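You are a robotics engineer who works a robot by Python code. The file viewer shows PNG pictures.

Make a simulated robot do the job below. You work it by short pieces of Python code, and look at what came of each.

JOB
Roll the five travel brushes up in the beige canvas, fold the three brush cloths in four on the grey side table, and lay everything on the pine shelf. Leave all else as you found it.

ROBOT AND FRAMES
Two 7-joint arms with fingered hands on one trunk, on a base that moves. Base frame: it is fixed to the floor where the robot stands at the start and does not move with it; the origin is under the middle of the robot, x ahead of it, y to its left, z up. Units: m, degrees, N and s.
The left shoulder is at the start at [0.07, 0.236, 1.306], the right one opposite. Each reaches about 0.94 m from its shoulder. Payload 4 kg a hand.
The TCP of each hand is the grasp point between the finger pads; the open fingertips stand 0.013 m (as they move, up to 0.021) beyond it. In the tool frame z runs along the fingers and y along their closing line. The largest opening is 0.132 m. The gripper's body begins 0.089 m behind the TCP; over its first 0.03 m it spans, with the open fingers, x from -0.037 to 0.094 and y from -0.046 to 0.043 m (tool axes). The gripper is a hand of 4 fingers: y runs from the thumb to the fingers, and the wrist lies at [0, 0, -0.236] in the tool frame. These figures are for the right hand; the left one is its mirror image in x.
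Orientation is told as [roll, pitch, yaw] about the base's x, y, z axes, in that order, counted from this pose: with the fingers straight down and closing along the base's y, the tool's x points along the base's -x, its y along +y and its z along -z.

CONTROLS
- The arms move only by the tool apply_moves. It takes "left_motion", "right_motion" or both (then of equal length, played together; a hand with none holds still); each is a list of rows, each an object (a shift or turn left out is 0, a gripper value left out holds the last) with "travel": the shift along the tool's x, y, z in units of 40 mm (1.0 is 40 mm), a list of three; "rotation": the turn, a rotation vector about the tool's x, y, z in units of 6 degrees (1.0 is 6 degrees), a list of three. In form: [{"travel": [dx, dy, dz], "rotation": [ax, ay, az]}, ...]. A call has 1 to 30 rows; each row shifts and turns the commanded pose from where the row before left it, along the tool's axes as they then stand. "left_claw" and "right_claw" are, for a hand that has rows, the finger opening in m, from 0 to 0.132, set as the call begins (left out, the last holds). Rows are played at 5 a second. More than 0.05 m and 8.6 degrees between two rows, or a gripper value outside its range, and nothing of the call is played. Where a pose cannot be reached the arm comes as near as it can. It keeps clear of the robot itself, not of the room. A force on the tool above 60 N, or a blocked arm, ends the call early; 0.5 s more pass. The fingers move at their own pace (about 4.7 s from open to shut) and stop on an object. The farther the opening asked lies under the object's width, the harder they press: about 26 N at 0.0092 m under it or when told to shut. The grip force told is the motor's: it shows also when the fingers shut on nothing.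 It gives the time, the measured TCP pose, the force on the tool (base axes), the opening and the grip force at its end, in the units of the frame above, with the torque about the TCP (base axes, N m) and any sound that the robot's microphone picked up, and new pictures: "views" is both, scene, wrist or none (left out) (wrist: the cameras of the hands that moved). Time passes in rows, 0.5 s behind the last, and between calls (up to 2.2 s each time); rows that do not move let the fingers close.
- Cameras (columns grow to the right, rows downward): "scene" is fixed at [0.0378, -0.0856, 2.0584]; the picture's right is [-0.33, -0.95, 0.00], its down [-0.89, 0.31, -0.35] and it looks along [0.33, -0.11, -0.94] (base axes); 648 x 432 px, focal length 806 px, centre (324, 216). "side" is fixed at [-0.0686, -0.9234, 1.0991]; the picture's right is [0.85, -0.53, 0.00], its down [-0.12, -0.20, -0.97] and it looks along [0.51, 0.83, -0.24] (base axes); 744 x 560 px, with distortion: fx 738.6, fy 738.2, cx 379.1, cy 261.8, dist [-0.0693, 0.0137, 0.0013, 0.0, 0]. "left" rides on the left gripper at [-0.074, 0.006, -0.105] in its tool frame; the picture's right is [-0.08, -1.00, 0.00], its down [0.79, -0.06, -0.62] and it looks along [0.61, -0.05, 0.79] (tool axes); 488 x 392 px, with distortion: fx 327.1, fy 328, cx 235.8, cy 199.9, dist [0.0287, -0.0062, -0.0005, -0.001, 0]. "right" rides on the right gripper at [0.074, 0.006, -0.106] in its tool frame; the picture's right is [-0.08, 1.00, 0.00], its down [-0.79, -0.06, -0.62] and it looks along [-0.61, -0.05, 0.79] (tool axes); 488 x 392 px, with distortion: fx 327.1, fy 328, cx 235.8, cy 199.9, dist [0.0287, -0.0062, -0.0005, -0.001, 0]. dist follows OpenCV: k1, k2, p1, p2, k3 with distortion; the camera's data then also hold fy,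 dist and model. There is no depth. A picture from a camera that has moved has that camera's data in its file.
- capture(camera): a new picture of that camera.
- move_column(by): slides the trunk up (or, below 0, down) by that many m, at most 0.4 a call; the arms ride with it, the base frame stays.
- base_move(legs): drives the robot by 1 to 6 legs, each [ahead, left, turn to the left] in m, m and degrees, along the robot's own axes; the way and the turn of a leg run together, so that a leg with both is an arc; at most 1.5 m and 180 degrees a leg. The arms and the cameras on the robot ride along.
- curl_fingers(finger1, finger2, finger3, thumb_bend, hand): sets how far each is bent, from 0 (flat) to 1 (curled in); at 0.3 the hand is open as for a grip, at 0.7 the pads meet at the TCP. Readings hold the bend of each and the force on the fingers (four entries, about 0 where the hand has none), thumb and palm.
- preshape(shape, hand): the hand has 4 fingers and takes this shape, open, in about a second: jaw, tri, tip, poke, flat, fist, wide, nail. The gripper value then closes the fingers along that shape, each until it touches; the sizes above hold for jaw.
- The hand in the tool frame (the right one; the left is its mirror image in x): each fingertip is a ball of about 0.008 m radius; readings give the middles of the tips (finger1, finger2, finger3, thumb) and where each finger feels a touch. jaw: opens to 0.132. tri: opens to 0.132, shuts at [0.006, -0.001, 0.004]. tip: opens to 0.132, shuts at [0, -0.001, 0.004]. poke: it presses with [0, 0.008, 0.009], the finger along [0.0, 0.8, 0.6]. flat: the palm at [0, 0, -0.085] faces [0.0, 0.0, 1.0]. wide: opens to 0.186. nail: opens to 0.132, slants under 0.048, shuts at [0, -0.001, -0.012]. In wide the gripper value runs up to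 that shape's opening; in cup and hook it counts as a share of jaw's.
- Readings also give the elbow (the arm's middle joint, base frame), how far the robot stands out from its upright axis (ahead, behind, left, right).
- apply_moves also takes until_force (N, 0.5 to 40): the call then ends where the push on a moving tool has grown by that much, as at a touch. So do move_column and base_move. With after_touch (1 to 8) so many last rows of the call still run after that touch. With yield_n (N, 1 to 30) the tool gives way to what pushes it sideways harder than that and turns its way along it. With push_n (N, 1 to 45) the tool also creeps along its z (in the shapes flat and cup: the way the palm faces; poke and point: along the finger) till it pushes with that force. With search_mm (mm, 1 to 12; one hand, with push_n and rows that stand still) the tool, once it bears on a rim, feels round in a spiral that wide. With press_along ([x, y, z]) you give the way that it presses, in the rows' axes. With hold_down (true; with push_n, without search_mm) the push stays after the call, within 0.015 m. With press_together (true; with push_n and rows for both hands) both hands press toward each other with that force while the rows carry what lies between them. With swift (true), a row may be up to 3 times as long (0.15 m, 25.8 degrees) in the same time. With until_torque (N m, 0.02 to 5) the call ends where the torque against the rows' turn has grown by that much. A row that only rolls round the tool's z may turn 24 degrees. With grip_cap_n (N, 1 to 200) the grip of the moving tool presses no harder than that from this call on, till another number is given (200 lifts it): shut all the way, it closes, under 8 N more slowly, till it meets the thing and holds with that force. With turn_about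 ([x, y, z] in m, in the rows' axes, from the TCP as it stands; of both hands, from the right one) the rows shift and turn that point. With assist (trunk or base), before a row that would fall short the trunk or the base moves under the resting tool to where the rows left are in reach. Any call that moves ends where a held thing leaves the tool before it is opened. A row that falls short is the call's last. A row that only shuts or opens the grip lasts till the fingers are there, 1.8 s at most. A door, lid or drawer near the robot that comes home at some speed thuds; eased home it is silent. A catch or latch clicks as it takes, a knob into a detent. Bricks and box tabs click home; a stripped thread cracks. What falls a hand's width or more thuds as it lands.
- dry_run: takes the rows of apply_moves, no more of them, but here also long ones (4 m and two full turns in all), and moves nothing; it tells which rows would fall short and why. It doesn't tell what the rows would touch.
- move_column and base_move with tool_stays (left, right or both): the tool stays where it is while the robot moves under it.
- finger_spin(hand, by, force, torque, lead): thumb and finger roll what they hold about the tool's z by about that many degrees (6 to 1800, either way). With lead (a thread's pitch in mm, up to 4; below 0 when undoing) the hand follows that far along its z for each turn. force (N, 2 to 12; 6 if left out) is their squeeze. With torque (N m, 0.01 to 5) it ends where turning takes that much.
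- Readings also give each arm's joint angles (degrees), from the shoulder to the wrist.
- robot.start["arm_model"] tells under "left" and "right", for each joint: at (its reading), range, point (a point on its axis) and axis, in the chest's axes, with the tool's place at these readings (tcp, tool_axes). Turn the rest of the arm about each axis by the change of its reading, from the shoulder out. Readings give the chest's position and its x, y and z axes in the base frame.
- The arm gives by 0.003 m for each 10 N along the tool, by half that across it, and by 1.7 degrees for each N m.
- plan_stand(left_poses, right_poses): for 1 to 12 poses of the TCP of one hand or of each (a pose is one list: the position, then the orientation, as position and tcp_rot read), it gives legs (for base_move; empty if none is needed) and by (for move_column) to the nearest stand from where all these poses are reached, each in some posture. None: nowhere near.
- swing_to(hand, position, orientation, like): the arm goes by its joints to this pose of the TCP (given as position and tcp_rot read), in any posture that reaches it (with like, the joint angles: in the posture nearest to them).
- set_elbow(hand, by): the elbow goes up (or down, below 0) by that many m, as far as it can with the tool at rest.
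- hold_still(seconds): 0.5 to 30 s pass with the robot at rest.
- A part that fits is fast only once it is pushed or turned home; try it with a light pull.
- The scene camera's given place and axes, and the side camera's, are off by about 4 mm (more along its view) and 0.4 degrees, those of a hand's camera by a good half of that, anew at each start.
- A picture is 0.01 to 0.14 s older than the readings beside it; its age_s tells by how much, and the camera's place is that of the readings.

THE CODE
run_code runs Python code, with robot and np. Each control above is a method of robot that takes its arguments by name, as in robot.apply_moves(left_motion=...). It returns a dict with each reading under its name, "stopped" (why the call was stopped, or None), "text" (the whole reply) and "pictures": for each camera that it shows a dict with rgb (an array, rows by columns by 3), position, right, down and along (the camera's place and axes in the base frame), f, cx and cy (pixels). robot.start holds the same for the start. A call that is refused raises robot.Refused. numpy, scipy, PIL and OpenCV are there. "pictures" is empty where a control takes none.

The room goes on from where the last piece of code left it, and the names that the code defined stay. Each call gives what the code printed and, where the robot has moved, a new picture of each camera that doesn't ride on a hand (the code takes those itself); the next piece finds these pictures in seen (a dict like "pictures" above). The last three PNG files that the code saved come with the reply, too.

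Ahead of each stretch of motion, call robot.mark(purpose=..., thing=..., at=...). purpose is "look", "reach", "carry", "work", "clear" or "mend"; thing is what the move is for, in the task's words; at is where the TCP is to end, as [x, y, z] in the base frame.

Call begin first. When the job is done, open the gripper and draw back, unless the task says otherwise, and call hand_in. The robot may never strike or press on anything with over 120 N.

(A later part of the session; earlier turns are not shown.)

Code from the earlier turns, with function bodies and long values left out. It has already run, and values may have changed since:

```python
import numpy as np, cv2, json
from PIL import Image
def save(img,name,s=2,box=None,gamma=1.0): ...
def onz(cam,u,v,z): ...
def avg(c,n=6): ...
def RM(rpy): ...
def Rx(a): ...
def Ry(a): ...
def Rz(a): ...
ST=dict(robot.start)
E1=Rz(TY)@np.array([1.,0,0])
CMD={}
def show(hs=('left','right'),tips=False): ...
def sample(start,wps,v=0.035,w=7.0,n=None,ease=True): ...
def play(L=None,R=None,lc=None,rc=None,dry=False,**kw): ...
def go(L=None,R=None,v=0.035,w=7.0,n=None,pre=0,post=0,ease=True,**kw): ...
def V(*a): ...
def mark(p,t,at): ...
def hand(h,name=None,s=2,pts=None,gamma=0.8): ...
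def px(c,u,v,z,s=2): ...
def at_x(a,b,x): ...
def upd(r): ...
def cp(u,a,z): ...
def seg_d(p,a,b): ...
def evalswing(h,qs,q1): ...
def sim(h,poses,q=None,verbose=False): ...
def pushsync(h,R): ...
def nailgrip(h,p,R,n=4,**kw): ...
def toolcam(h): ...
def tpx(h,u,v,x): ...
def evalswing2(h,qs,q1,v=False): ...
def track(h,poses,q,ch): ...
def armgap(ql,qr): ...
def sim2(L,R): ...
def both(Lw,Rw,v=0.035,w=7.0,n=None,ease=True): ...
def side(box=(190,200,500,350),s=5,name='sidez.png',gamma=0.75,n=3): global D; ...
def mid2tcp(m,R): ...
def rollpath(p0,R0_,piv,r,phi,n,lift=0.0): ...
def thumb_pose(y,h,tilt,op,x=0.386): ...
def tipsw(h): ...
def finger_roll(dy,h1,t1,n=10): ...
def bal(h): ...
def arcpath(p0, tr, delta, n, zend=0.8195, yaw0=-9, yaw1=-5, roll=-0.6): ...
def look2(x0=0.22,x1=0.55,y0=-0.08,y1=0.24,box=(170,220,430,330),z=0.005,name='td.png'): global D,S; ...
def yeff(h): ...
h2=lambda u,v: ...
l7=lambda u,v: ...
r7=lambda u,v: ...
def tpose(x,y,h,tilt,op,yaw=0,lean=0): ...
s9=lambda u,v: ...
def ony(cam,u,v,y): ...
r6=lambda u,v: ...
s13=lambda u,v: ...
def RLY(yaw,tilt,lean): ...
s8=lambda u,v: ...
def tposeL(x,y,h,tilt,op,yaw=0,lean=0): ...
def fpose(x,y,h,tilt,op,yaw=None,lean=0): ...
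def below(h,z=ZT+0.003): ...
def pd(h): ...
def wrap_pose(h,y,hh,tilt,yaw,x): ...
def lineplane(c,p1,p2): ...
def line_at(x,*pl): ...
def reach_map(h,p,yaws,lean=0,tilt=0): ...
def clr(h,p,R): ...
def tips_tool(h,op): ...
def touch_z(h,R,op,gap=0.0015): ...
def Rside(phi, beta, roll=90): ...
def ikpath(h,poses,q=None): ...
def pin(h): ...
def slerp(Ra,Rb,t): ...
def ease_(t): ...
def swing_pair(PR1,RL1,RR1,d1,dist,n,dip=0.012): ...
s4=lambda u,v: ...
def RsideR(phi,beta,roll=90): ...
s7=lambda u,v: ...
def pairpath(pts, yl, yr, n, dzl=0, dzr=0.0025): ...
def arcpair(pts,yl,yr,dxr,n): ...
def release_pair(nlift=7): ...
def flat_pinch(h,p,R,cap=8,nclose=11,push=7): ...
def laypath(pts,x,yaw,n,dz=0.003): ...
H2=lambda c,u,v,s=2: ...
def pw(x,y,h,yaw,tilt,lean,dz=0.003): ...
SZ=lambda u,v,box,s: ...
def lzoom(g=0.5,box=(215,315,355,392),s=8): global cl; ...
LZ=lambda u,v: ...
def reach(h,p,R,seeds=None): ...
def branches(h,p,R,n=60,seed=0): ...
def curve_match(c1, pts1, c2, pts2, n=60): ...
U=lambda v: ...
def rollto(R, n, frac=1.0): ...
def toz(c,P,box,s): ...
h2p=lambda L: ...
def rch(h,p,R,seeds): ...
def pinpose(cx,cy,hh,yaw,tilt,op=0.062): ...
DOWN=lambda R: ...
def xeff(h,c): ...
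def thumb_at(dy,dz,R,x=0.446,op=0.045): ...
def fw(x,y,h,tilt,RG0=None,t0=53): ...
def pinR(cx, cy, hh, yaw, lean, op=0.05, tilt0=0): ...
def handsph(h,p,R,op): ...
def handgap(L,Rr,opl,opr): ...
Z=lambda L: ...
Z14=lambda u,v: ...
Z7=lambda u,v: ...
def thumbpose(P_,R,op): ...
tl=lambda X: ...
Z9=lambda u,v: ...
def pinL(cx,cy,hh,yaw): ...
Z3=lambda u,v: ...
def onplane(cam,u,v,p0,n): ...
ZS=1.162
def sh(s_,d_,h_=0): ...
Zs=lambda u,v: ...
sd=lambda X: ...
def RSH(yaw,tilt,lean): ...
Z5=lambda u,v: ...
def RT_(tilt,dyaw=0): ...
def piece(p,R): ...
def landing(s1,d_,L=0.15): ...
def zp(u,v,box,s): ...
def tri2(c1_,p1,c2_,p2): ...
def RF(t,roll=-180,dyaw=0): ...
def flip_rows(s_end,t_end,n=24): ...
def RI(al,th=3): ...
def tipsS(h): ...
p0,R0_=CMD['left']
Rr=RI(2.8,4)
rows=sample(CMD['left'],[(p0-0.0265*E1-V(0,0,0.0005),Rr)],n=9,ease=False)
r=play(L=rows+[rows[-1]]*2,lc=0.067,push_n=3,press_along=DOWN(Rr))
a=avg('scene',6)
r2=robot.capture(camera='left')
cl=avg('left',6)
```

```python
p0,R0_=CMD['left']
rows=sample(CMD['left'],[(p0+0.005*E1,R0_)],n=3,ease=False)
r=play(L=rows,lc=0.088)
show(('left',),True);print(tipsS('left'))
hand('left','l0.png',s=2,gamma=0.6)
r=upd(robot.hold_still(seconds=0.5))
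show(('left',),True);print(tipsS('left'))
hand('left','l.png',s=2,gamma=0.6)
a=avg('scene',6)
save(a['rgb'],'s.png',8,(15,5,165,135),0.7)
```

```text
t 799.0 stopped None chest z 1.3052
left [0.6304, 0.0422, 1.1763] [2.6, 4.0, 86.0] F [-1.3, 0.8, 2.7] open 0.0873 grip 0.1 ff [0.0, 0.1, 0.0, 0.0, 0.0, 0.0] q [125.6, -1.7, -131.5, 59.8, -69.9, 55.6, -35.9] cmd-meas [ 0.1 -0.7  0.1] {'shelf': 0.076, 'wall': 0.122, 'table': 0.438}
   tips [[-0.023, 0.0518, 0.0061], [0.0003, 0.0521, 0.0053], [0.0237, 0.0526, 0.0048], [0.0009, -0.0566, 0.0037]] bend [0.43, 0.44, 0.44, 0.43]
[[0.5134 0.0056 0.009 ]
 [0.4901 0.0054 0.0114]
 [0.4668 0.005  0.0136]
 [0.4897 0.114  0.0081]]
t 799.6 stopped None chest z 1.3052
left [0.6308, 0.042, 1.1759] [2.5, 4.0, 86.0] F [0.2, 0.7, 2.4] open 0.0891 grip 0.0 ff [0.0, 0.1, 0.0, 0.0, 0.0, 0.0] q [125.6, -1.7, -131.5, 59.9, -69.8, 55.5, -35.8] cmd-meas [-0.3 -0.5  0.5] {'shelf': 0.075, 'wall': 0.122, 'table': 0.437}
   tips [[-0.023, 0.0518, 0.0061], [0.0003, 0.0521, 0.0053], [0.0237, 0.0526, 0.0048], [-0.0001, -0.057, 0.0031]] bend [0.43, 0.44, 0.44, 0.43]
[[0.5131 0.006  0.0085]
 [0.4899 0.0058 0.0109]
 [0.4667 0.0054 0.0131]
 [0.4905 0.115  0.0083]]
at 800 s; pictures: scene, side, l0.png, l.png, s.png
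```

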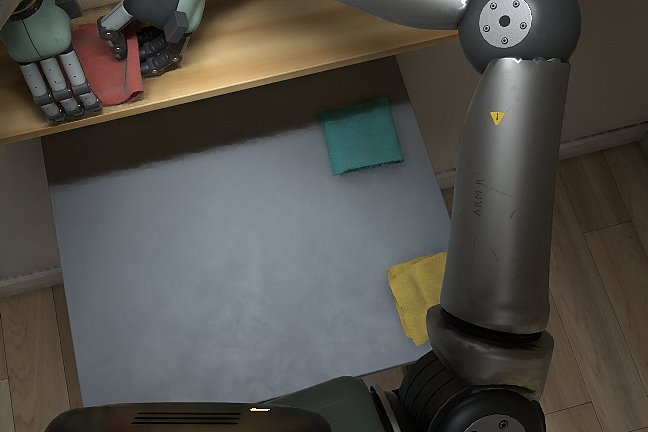

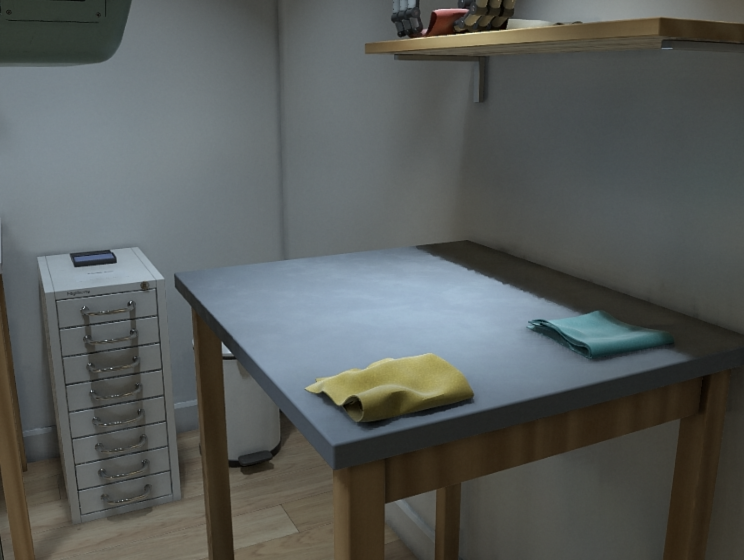

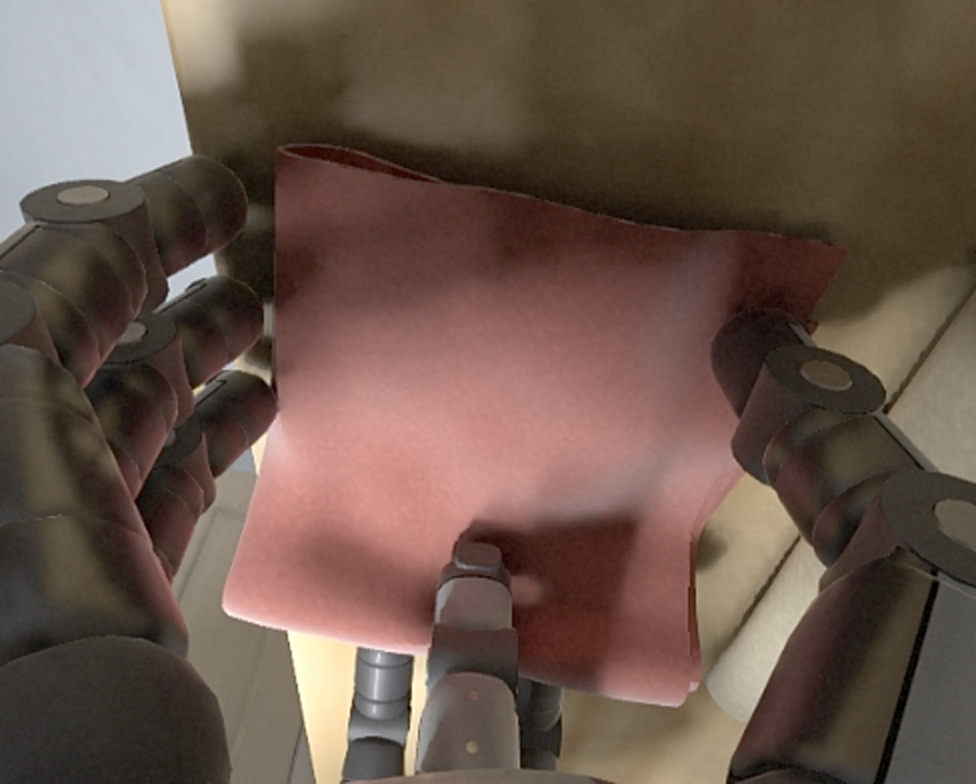

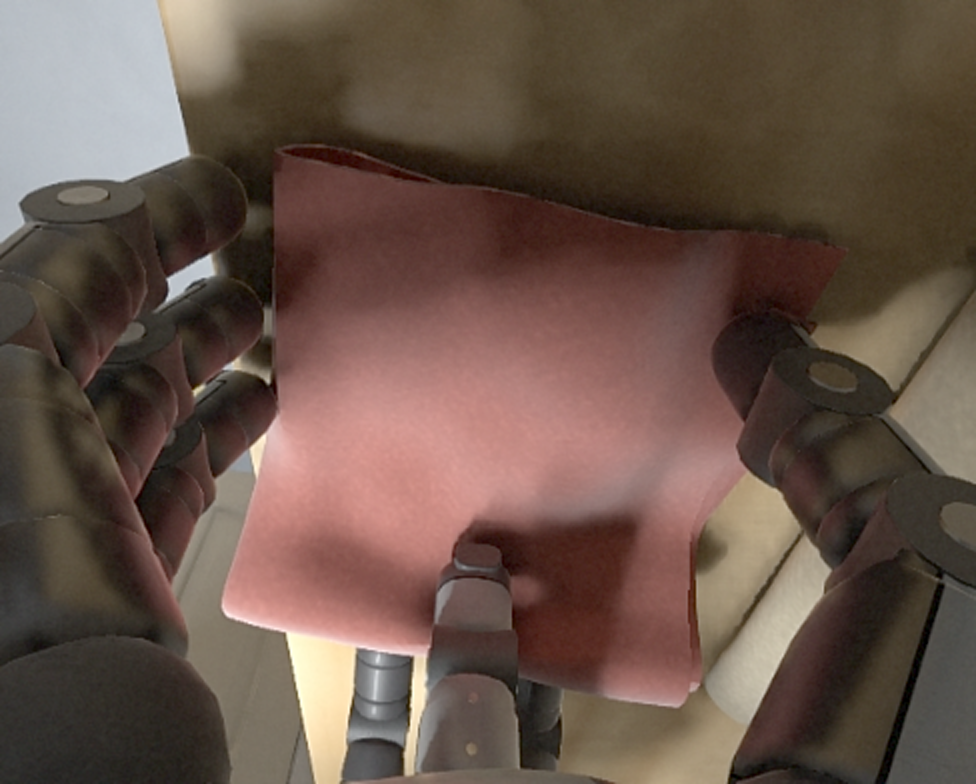

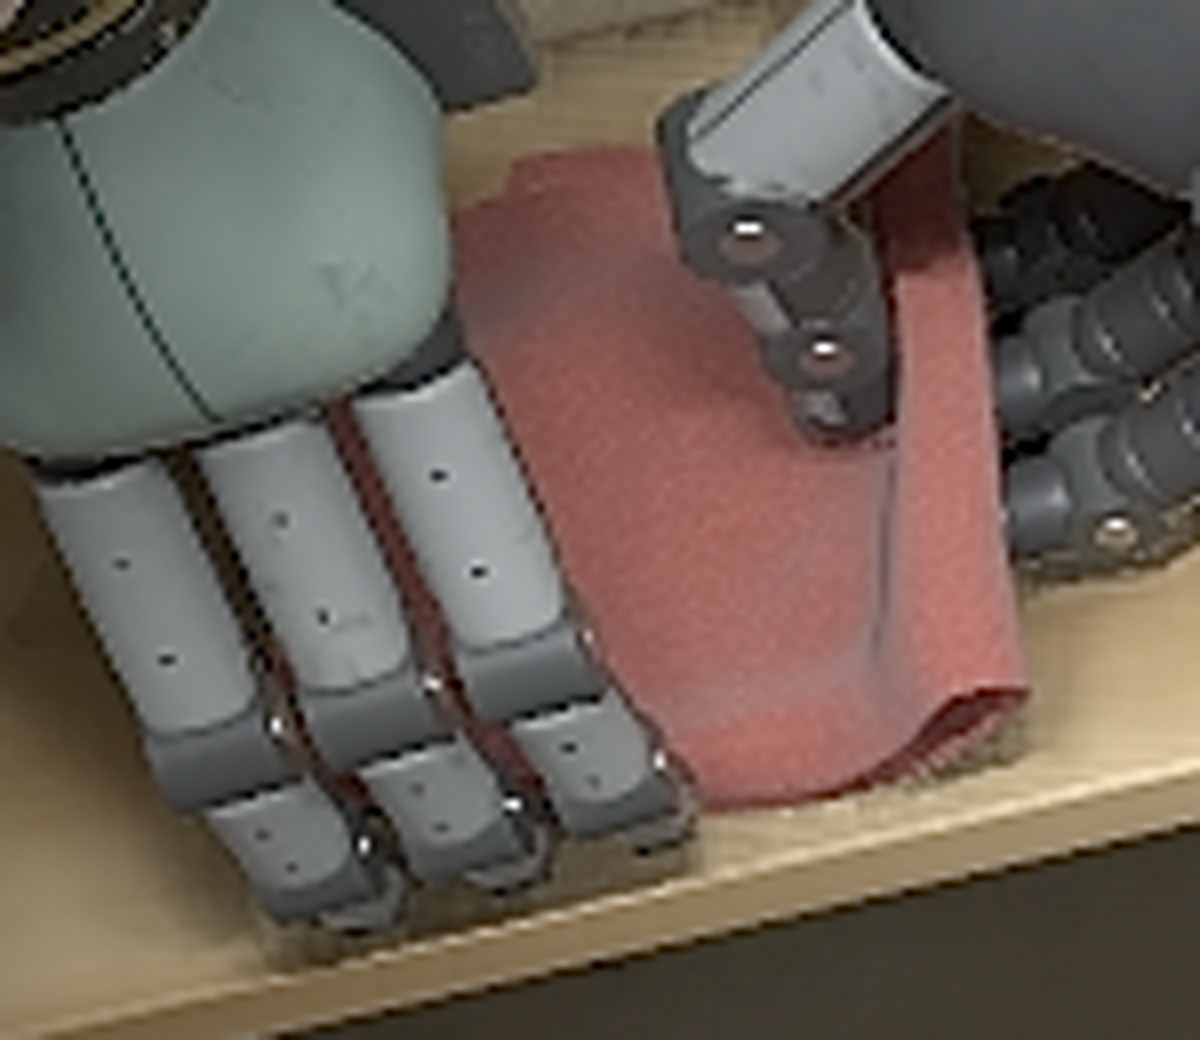

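```python
d_=0.066
wps=[(sh(0.410,d_,0.028),RF(30)),(sh(0.388,d_,0.027),RF(23)),(sh(0.362,d_,0.030),RF(21)),(sh(0.325,0.05,0.075),RF(20))]
rows=sample(CMD['right'],wps,n=11)
mark('clear','red brush cloth',rows[-1][0])
d=play(R=rows,dry=True)
if 'every row' in d['text']:
    r=play(R=rows,rc=0.022)
    show(tips=True)
    hand('left','l.png',s=2,gamma=0.6)
    hand('right','r.png',s=2,gamma=0.8)
    a=avg('scene',6)
    save(a['rgb'],'s.png',7,(15,5,185,135),0.7)
```

```text
every row is in reach
right fingertips at the last pose, as now bent (base frame): [[0.631, -0.131, 1.228], [0.608, -0.129, 1.226], [0.585, -0.128, 1.228], [0.61, -0.113, 1.237]]
t 803.0 stopped None chest z 1.3048
left [0.6307, 0.042, 1.1759] [2.5, 4.0, 86.0] F [0.0, 0.9, 2.9] open 0.0873 grip 0.1 ff [0.1, 0.1, 0.0, 0.0, 0.0, 0.1] q [125.6, -1.7, -131.5, 59.8, -69.9, 55.6, -35.8] cmd-meas [-0.2 -0.5  0.5] {'shelf': 0.075, 'wall': 0.122, 'table': 0.437}
   tips [[-0.023, 0.0518, 0.0061], [0.0003, 0.0521, 0.0053], [0.0237, 0.0526, 0.0048], [-0.0004, -0.0544, 0.0025]] bend [0.43, 0.44, 0.44, 0.44]
right [0.6088, -0.1238, 1.2351] [-20.3, -0.2, 175.6] F [0.9, 0.2, -0.3] open 0.0213 grip 0.1 ff [0.0, 0.0, 0.0, 0.1, 0.0, 0.1] q [135.2, 25.4, -128.0, 82.4, -56.2, 51.7, -110.6] cmd-meas [1.8 1.2 1.9] {'shelf': 0.128, 'wall': 0.088, 'table': 0.464}
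   tips [[0.0227, 0.0188, 0.0051], [-0.0003, 0.0194, 0.0051], [-0.0232, 0.0192, 0.0049], [0.0003, -0.021, 0.0037]] bend [0.64, 0.63, 0.64, 0.64]
at 803 s; pictures: scene, side, l.png, r.png, s.png
```

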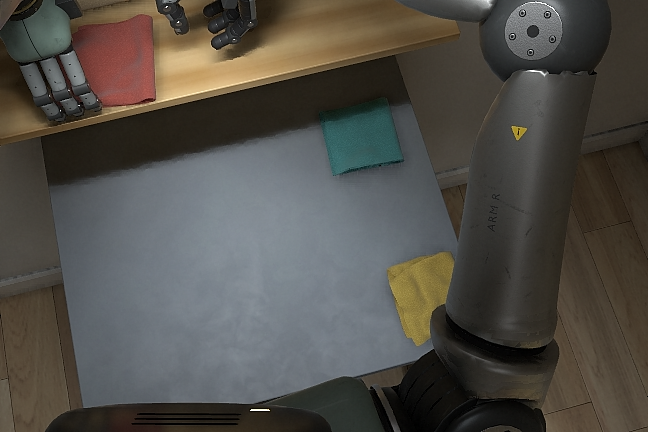

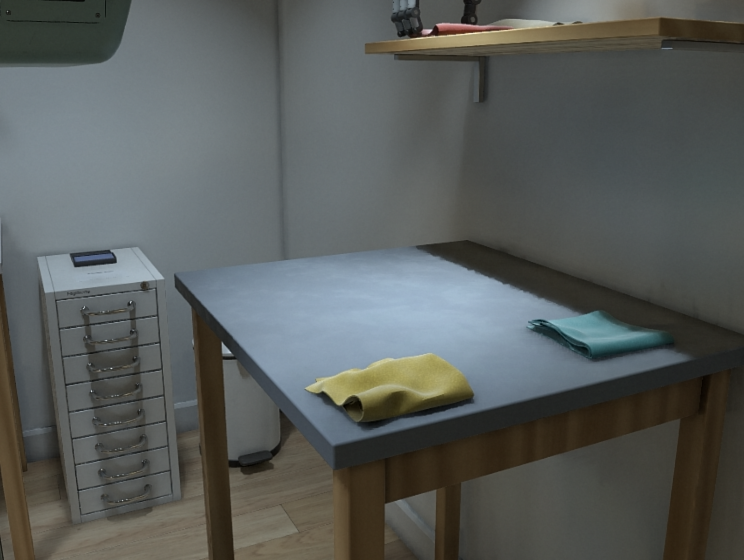

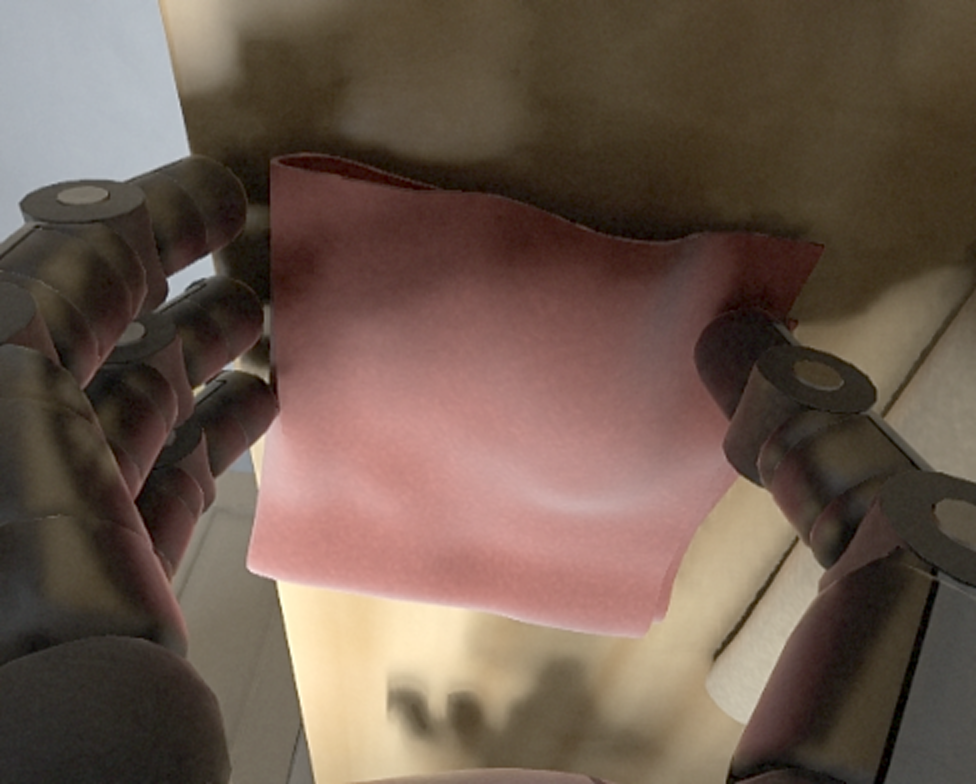

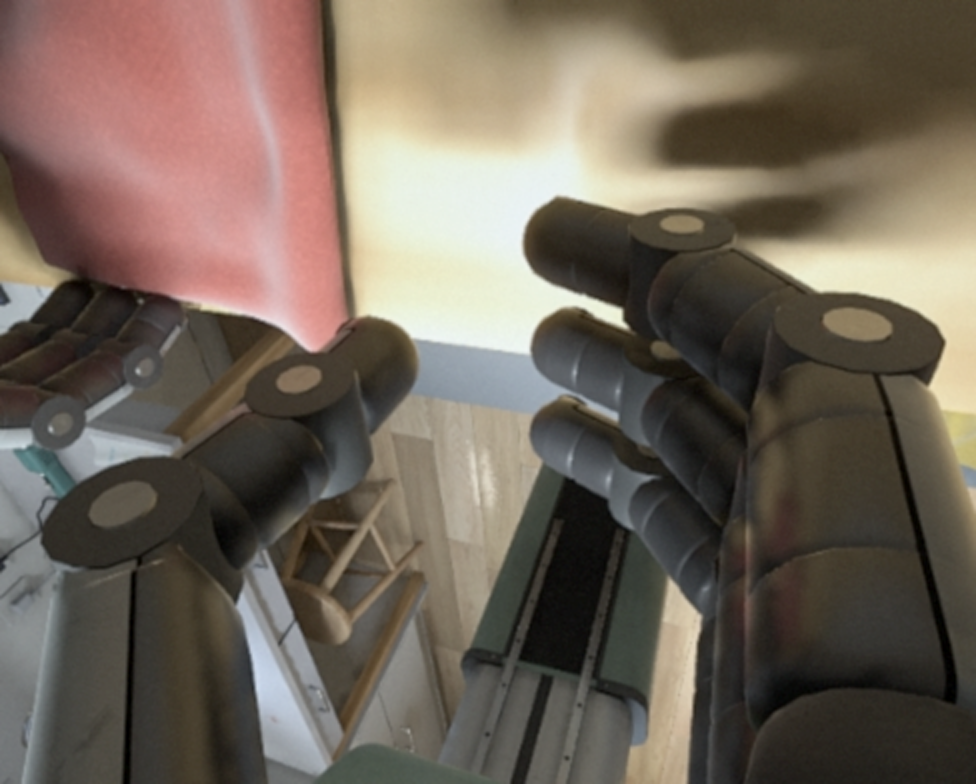

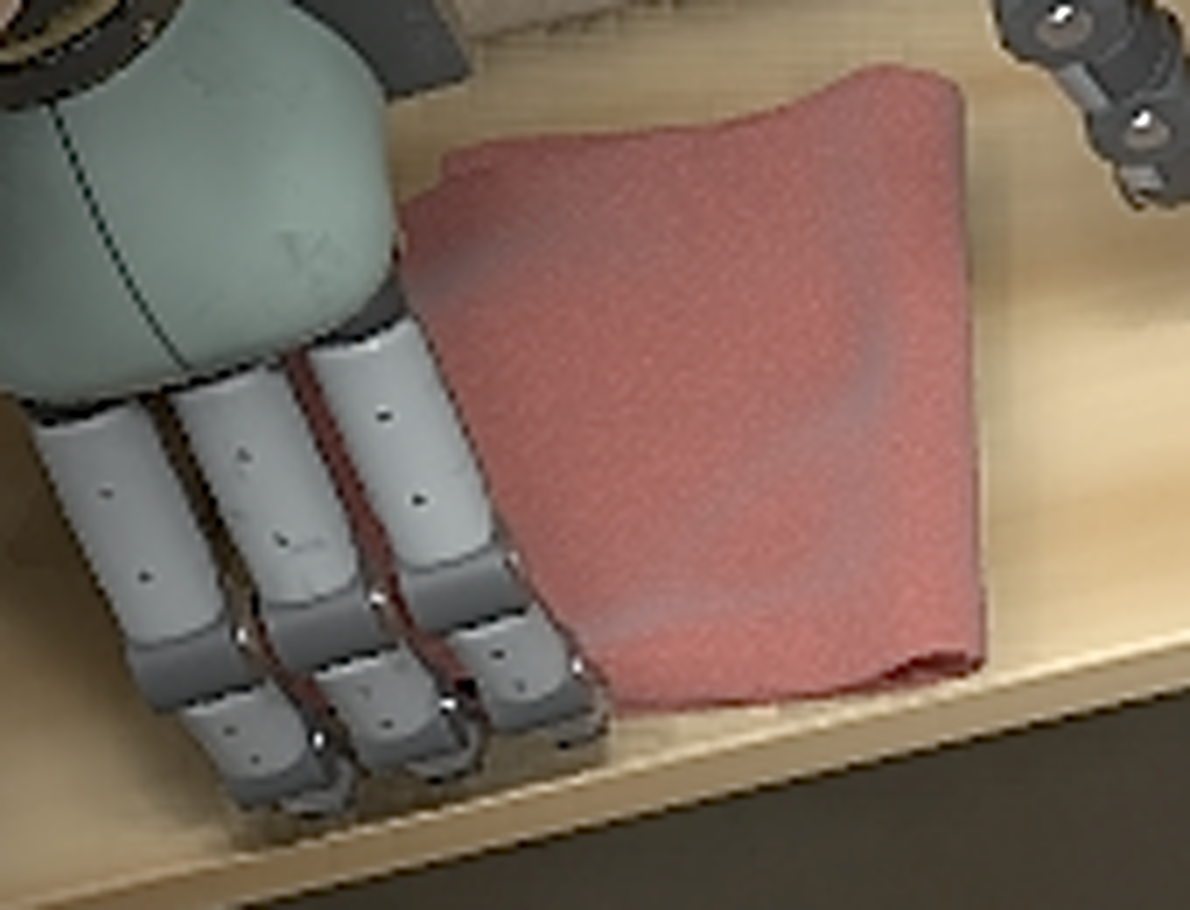

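```python
p0,R0_=CMD['left']
PARK=(V(0.525,0.225,1.30),RSH(80,0,32))
wps=[(p0+V(-0.002,0.002,0.018),RI(-2,6)),(sh(0.555,0.04,0.075),Rz(-4.2)@Ry(-14)@Rx(-8)@RM([0,0,88]))]
rows=sample(CMD['left'],wps,n=7)
mark('clear','red brush cloth',PARK[0])
d=play(L=rows,dry=True)
if 'every row' in d['text']:
    r=play(L=rows)
    cl=hand('left','l.png',s=2,gamma=0.6)
    a=avg('scene',6)
    save(a['rgb'],'s.png',7,(15,5,185,135),0.7)
    side((380,0,540,55),8,n=6)
```

```text
every row is in reach
left fingertips at the last pose, as now bent (base frame): [[0.572, 0.135, 1.214], [0.568, 0.112, 1.218], [0.565, 0.09, 1.221], [0.67, 0.101, 1.246]]
at 805 s; pictures: scene, side, l.png, s.png, sidez.png
```

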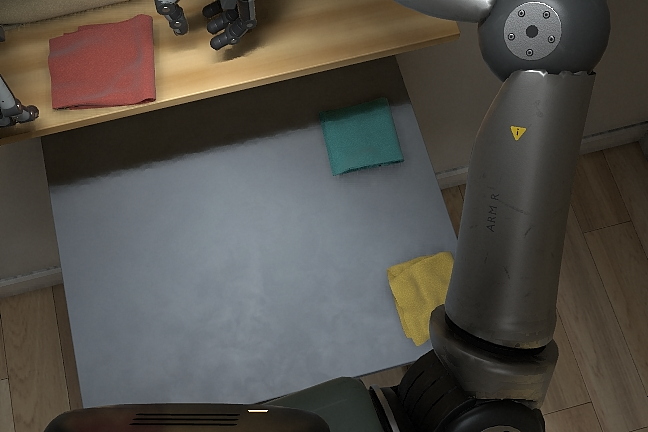

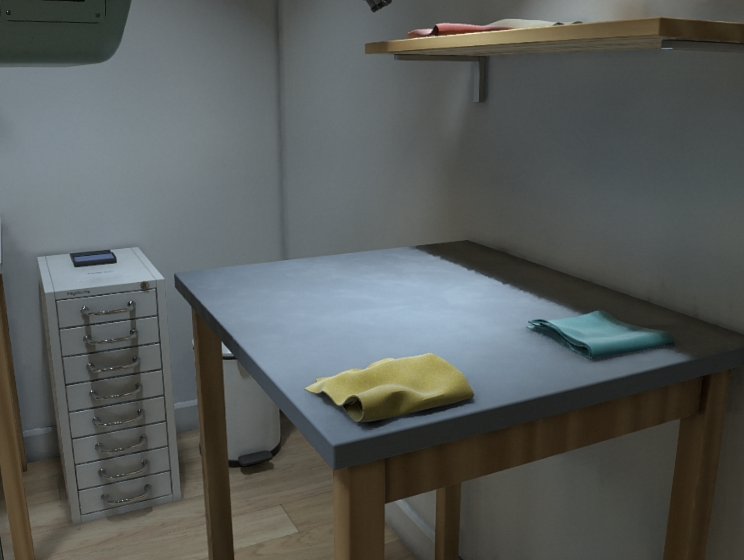

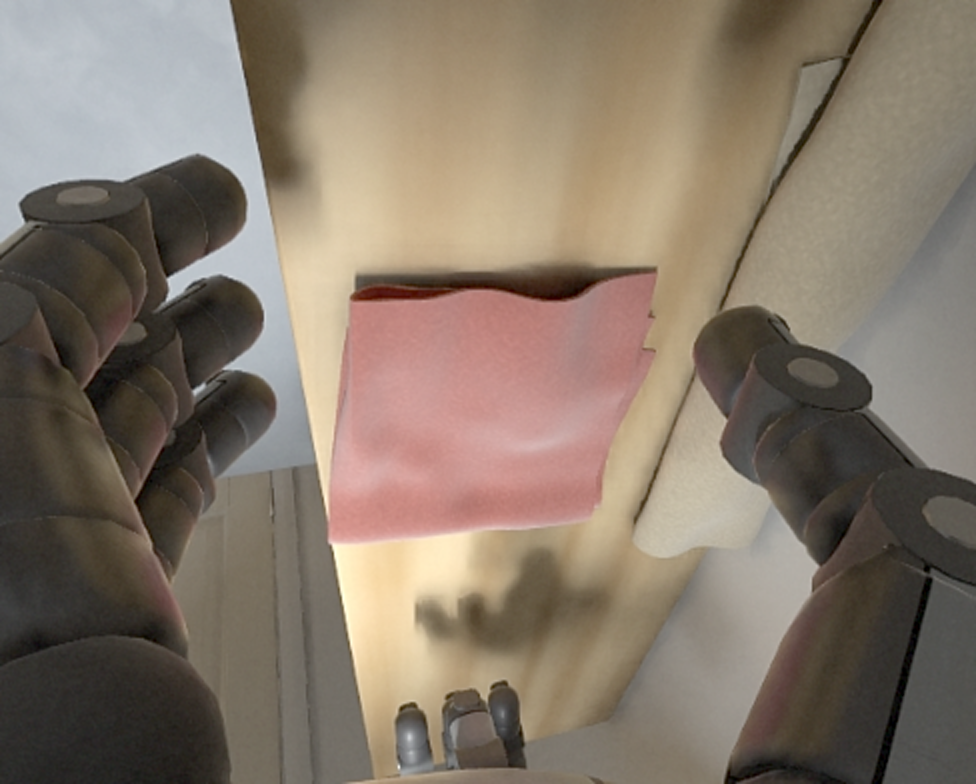

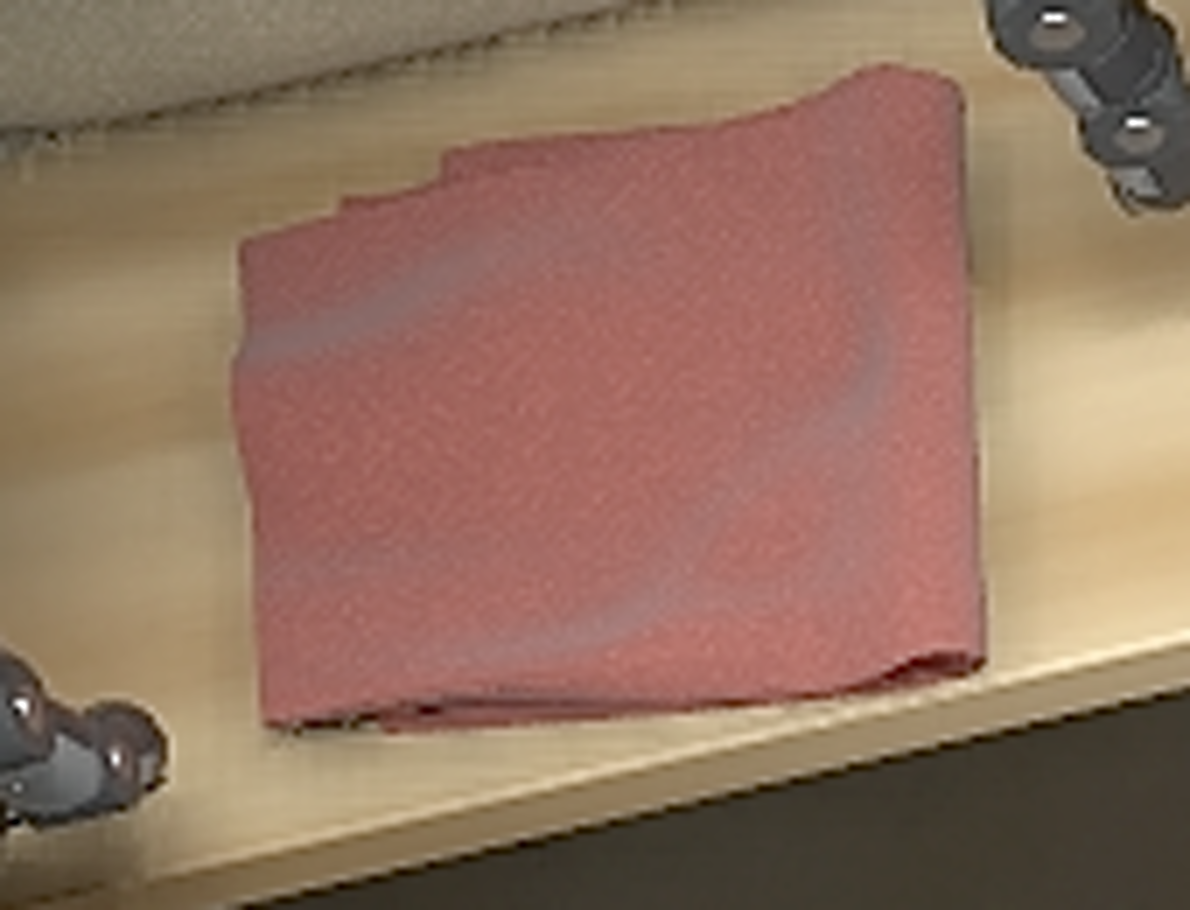

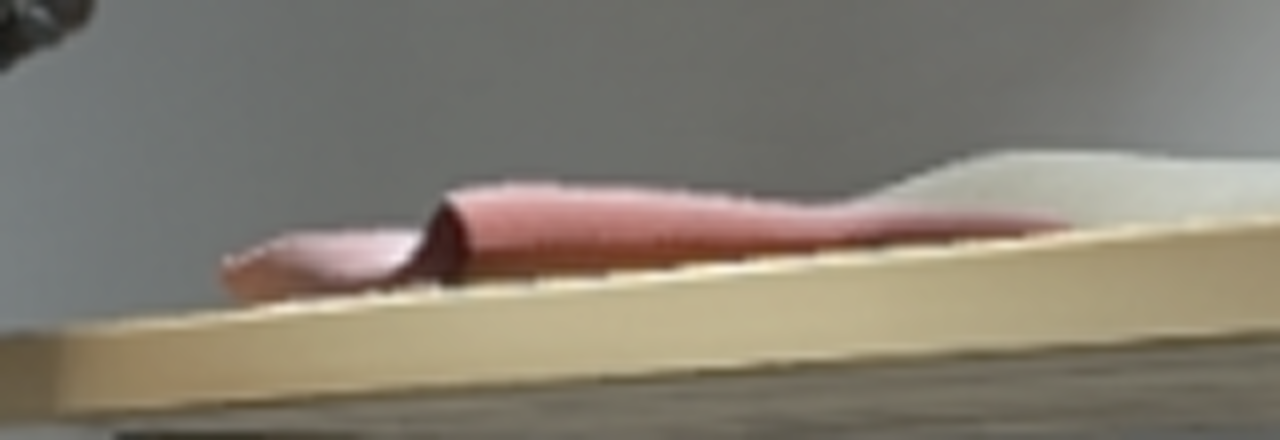

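```python
cl=avg('left',8);bl=(150,120,345,285);save(cl['rgb'],'l.png',6,bl,0.8)
bs=(15,5,185,135)
for k,p,h_ in [('top back',(240,243),0.003),('ply3 back',(340,200),0.002),('ply4 back',(442,153),0.001),('top front',(265,725),0.005),('low front',(385,730),0.003),('tube back',(962,90),0.01),('tube front',(985,660),0.01)]:
    print(k,np.round(sd(onz(a,*SZ(*p,bs,7),ZS+h_)),4))
for k,p,h_ in [('top back',(657,269),0.003),('ply3 back',(654,317),0.002),('ply4 back',(656,350),0.001),('top front',(352,297),0.007),('tube back',(597,515),0.012),('tube front',(330,543),0.014)]:
    print('L',k,np.round(sd(onz(cl,*SZ(*p,(0,0),2),ZS+h_)),4))
cr=avg('right',4);save(cr['rgb'],'r.png',2,(0,0,488,392),1.2)
side((290,290,700,440),3,n=6)
```

```text
top back [0.5155 0.1235 0.003 ]
ply3 back [0.4966 0.1287 0.002 ]
ply4 back [0.477  0.1347 0.001 ]
top front [0.5247 0.0218 0.005 ]
low front [0.5047 0.0165 0.003 ]
tube back [0.3805 0.1171 0.01  ]
tube front [ 0.3984 -0.001   0.01  ]
L top back [0.52   0.1203 0.003 ]
L ply3 back [0.4984 0.1254 0.002 ]
L ply4 back [0.481  0.1313 0.001 ]
L top front [0.5249 0.0205 0.007 ]
L tube back [0.3909 0.1206 0.012 ]
L tube front [0.4101 0.0009 0.014 ]
at 805 s; pictures: l.png, r.png, sidez.png
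```

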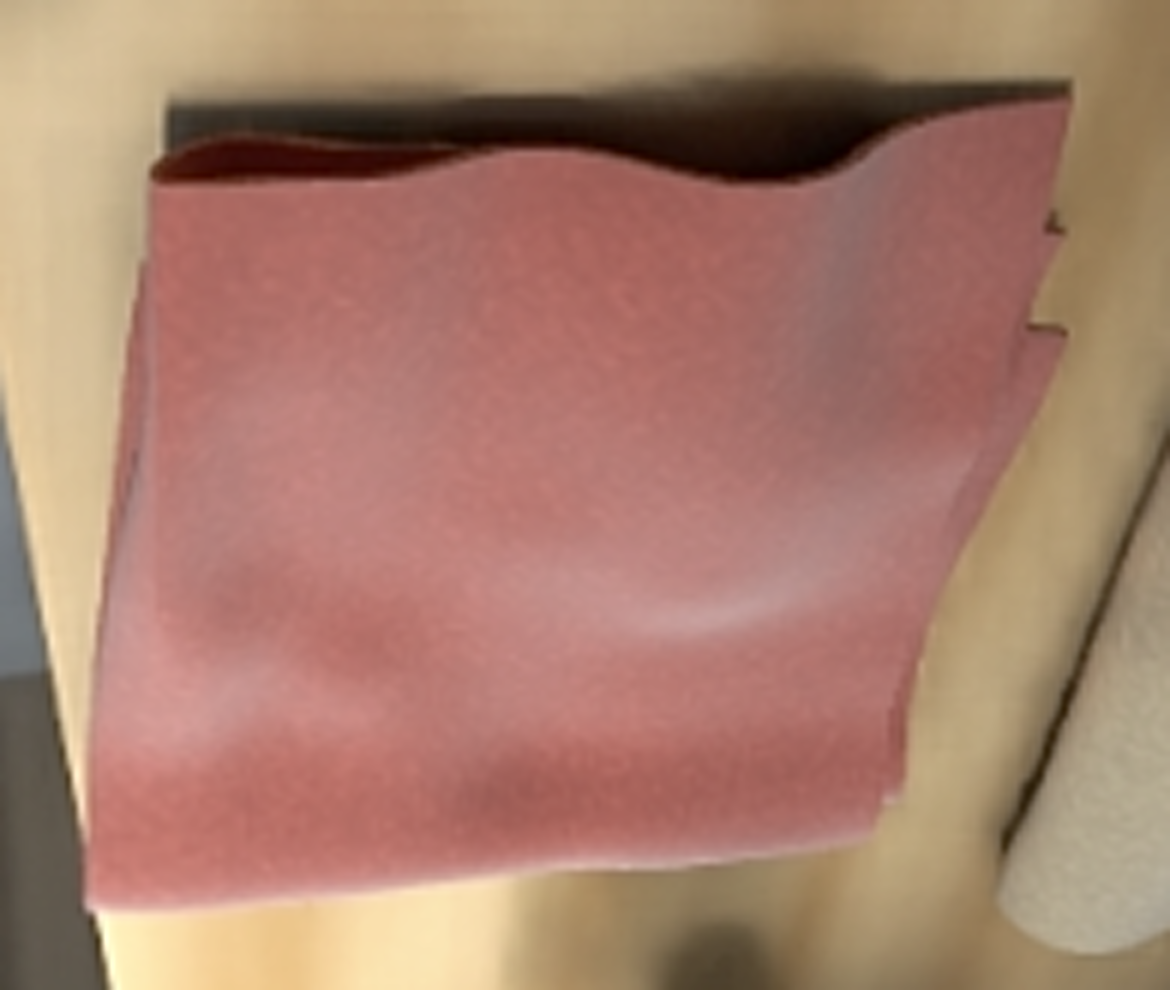

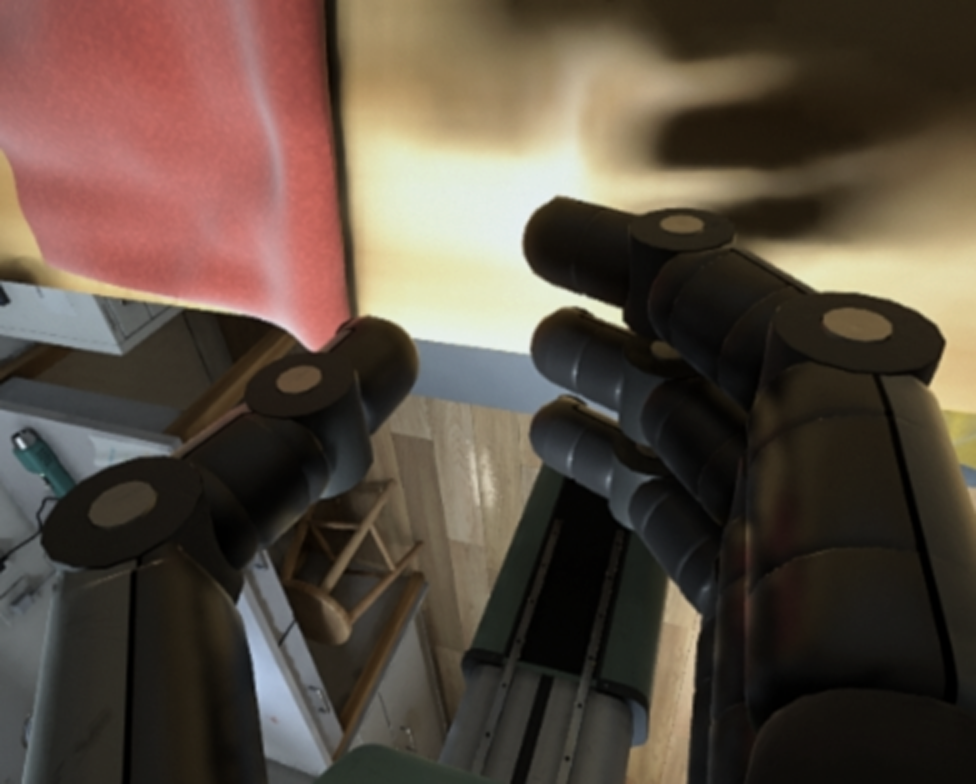

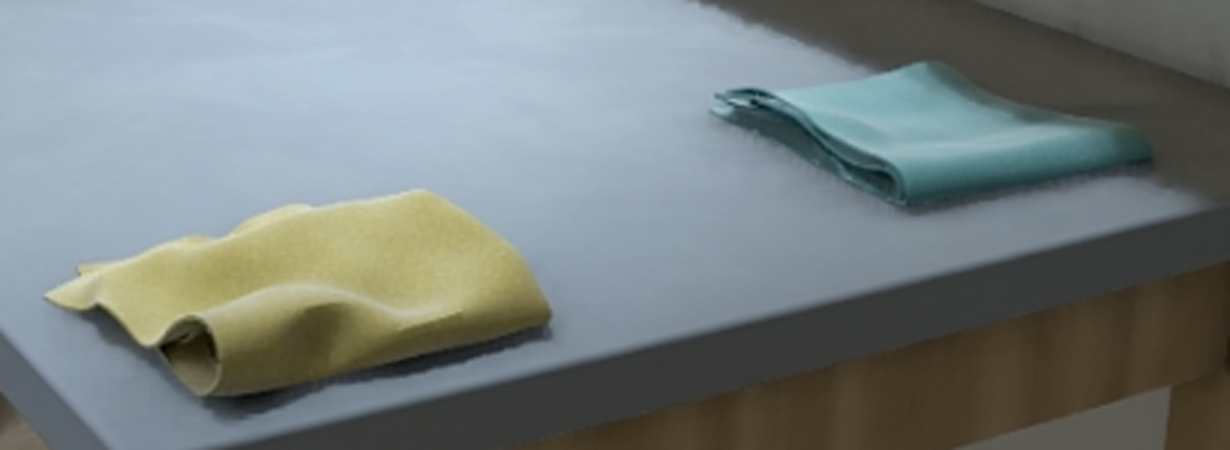

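```python
import os,time
pics={k:v for k,v in list(globals().items()) if isinstance(v,dict) and 'rgb' in v}
print([(k,v['rgb'].shape[:2]) for k,v in pics.items()])
fs=sorted([(os.path.getmtime(f),f) for f in os.listdir('.') if f.endswith('.png')])
print([(f,int(time.time()-t)) for t,f in fs][-25:])
th=[]
for k,v in pics.items():
    im=cv2.resize(v['rgb'],(216,150));im=np.clip(255*(im/255.)**0.7,0,255).astype(np.uint8);cv2.putText(im,k,(3,14),0,0.5,(255,255,0),1);th.append(im)
while len(th)%7: th.append(np.zeros_like(th[0]))
Image.fromarray(np.vstack([np.hstack(th[i:i+7]) for i in range(0,len(th),7)])).save('thumbs.png')
```

```text
[('S0', (432, 648)), ('D0', (560, 744)), ('cl', (392, 488)), ('cr', (392, 488)), ('a', (432, 648)), ('S', (432, 648)), ('D', (560, 744)), ('cl0', (392, 488)), ('C', (392, 488)), ('cl2', (392, 488)), ('REDL', (392, 488)), ('REDR', (392, 488)), ('cR', (392, 488)), ('cL', (392, 488))]
[('b.png', 9804), ('r2.png', 9696), ('a.png', 9317), ('l2.png', 9315), ('leftz.png', 9012), ('sz.png', 7191), ('r0.png', 7152), ('scene_now.png', 6312), ('r_now.png', 6312), ('lz.png', 5354), ('rz.png', 4367), ('scz.png', 4366), ('td.png', 3642), ('s1.png', 3612), ('top.png', 1780), ('top2.png', 1779), ('scene.png', 1438), ('left.png', 1112), ('right.png', 1112), ('scene2.png', 1111), ('l0.png', 240), ('s.png', 168), ('l.png', 76), ('r.png', 75), ('sidez.png', 73)]
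at 805 s; pictures: thumbs.png
```

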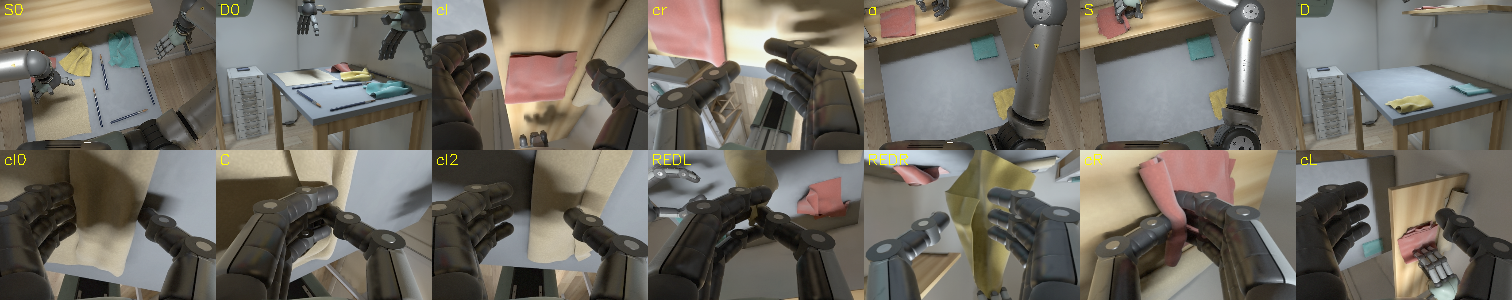

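```python
for f in ('top.png','top2.png','scene.png'):
    im=Image.open(f).convert('RGB');print(f,im.size);im.save('old_'+f)
```

```text
top.png (500, 851)
top2.png (500, 851)
scene.png (980, 840)
at 805 s; pictures: old_top.png, old_top2.png, old_scene.png
```

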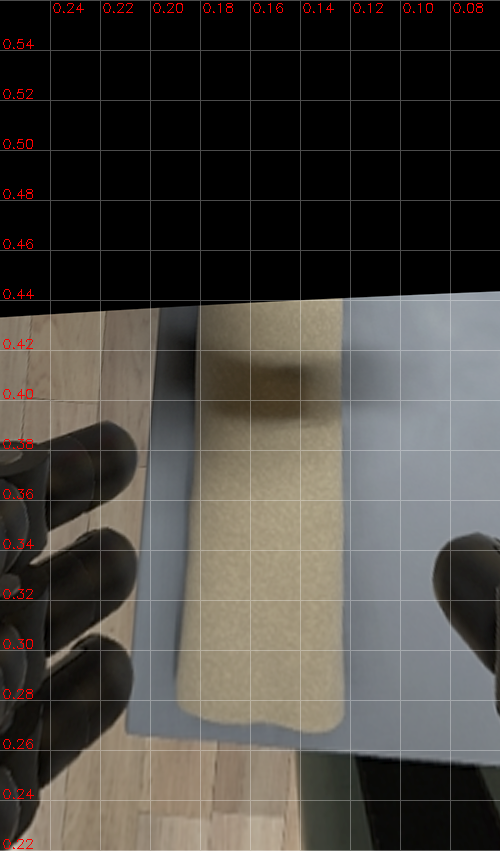

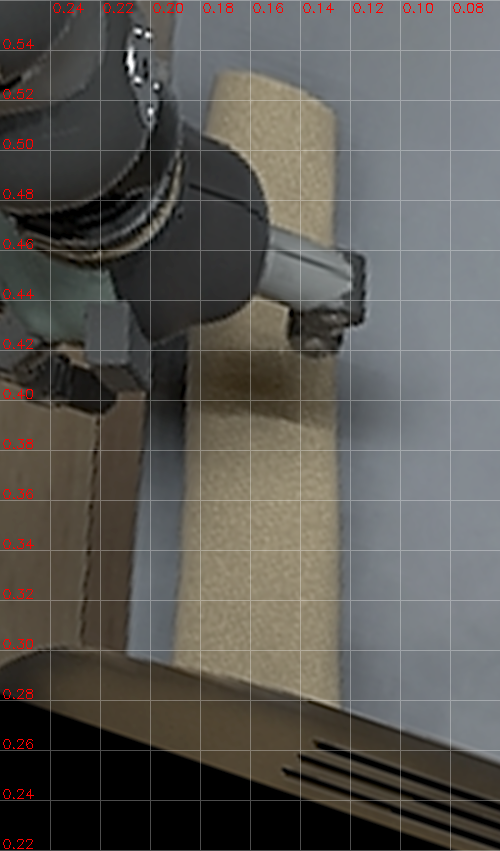

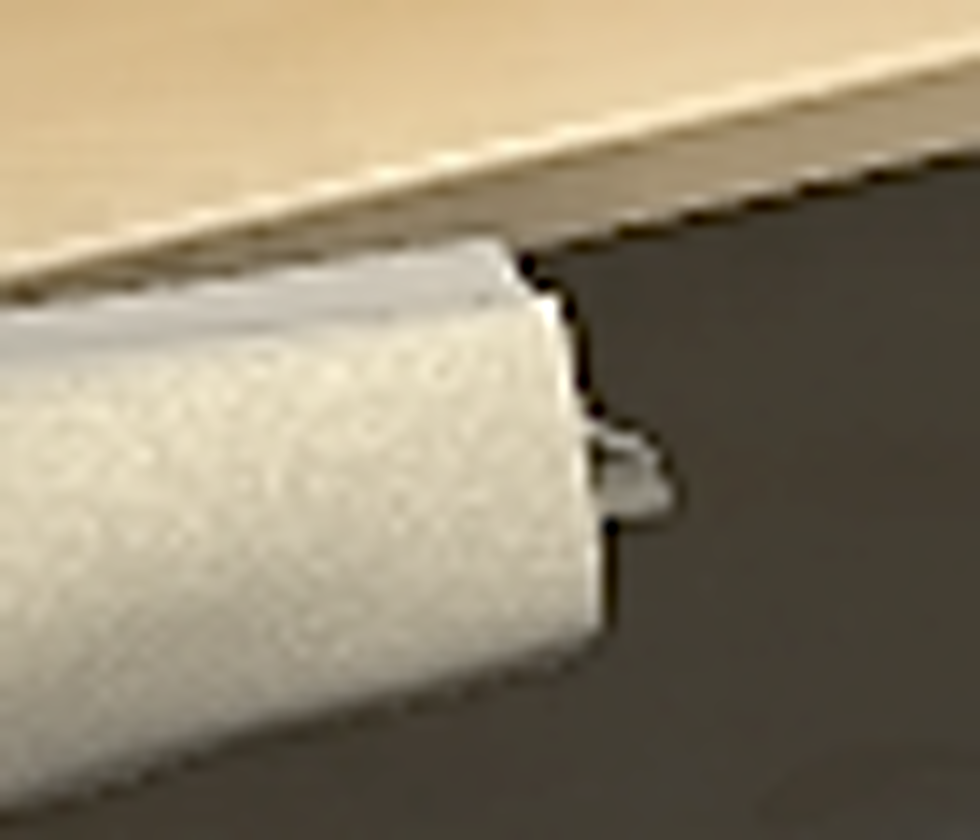

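```python
seeds=[[70,66,-90,101,-68,-15,-144],[40,60,-60,90,-60,-30,-130],[20,50,-30,90,-30,-50,-120],[60,40,-90,60,-30,-60,-100],[0,80,0,100,-60,-20,-150],[30,70,-40,70,-70,-40,170],[50,60,-80,70,0,-70,-100]]
for x in (0.30,0.36,0.42,0.45):
    for t in (53,62,70,78):
        q,e,_=rch('right',V(x,-0.455+0.073*(0.447-x),0.81),RF(t),seeds)
        q2,e2,_=rch('right',V(x,-0.455+0.073*(0.447-x),0.81),RT_(t),[[*s_[:6],s_[6]+180 if s_[6]<0 else s_[6]-180] for s_ in seeds])
        print(x,t,'flip',q,e,'  plain',q2,e2)
print(ST['right_joint angles'])
```

```text
0.3 53 flip [66.0, 83.0, -124.0, 81.0, -24.0, 58.0, -170.0] 0.0   plain [47.0, 84.0, -101.0, 80.0, -32.0, 57.0, 5.0] 0.0
0.3 62 flip [48.0, 79.0, -109.0, 71.0, -21.0, 71.0, -170.0] 0.0   plain [40.0, 78.0, -97.0, 70.0, -32.0, 70.0, 2.0] 0.0
0.3 70 flip [38.0, 74.0, -101.0, 62.0, -18.0, 82.0, -170.0] 0.0   plain [38.0, 72.0, -99.0, 60.0, -30.0, 83.0, 1.0] 0.0
0.3 78 flip [32.0, 67.0, -97.0, 51.0, -16.0, 94.0, -170.0] 0.0   plain [34.0, 66.0, -99.0, 50.0, -23.0, 95.0, 4.0] 0.0
0.36 53 flip [62.0, 76.0, -115.0, 71.0, -30.0, 61.0, -170.0] 0.0   plain [50.0, 76.0, -97.0, 69.0, -42.0, 59.0, 2.0] 0.0
0.36 62 flip [53.0, 72.0, -109.0, 61.0, -26.0, 75.0, -170.0] 0.0   plain [50.0, 71.0, -104.0, 59.0, -36.0, 74.0, 2.0] 0.0
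0.36 70 flip [45.0, 66.0, -105.0, 50.0, -23.0, 87.0, -170.0] 0.0   plain [45.0, 65.0, -105.0, 50.0, -25.0, 87.0, 8.0] 0.0
0.36 78 flip [38.0, 59.0, -100.0, 37.0, -17.0, 100.0, -166.0] 0.0   plain [38.0, 59.0, -100.0, 37.0, -17.0, 100.0, 14.0] 0.0
0.42 53 flip [63.0, 68.0, -114.0, 59.0, -34.0, 66.0, -170.0] 0.0   plain [60.0, 67.0, -106.0, 56.0, -44.0, 65.0, 2.0] 0.0
0.42 62 flip [56.0, 62.0, -111.0, 47.0, -28.0, 81.0, -169.0] 0.0   plain [56.0, 62.0, -111.0, 47.0, -28.0, 81.0, 11.0] 0.0
0.42 70 flip [47.0, 56.0, -107.0, 34.0, -17.0, 94.0, -161.0] 0.0   plain [47.0, 56.0, -107.0, 34.0, -17.0, 95.0, 19.0] 0.0
0.42 78 flip [37.0, 44.0, -95.0, 10.0, -0.0, 111.0, -145.0] 0.046   plain [37.0, 44.0, -95.0, 10.0, -0.0, 111.0, 35.0] 0.047
0.45 53 flip [64.0, 62.0, -115.0, 51.0, -35.0, 70.0, -170.0] 0.0   plain [63.0, 62.0, -113.0, 50.0, -38.0, 70.0, 7.0] 0.0
0.45 62 flip [56.0, 57.0, -113.0, 39.0, -23.0, 85.0, -163.0] 0.0   plain [56.0, 57.0, -113.0, 39.0, -23.0, 85.0, 17.0] 0.0
0.45 70 flip [45.0, 47.0, -104.0, 18.0, -7.0, 102.0, -150.0] 0.0   plain [45.0, 47.0, -104.0, 17.0, -6.0, 102.0, 30.0] 0.001
0.45 78 flip [40.0, 44.0, -95.0, 10.0, -0.0, 108.0, -143.0] 0.153   plain [40.0, 44.0, -95.0, 10.0, -0.0, 108.0, 37.0] 0.154
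[135.2, 25.4, -127.9, 82.4, -56.2, 51.7, -110.6]
at 805 s; pictures: none, as the robot has not moved
```

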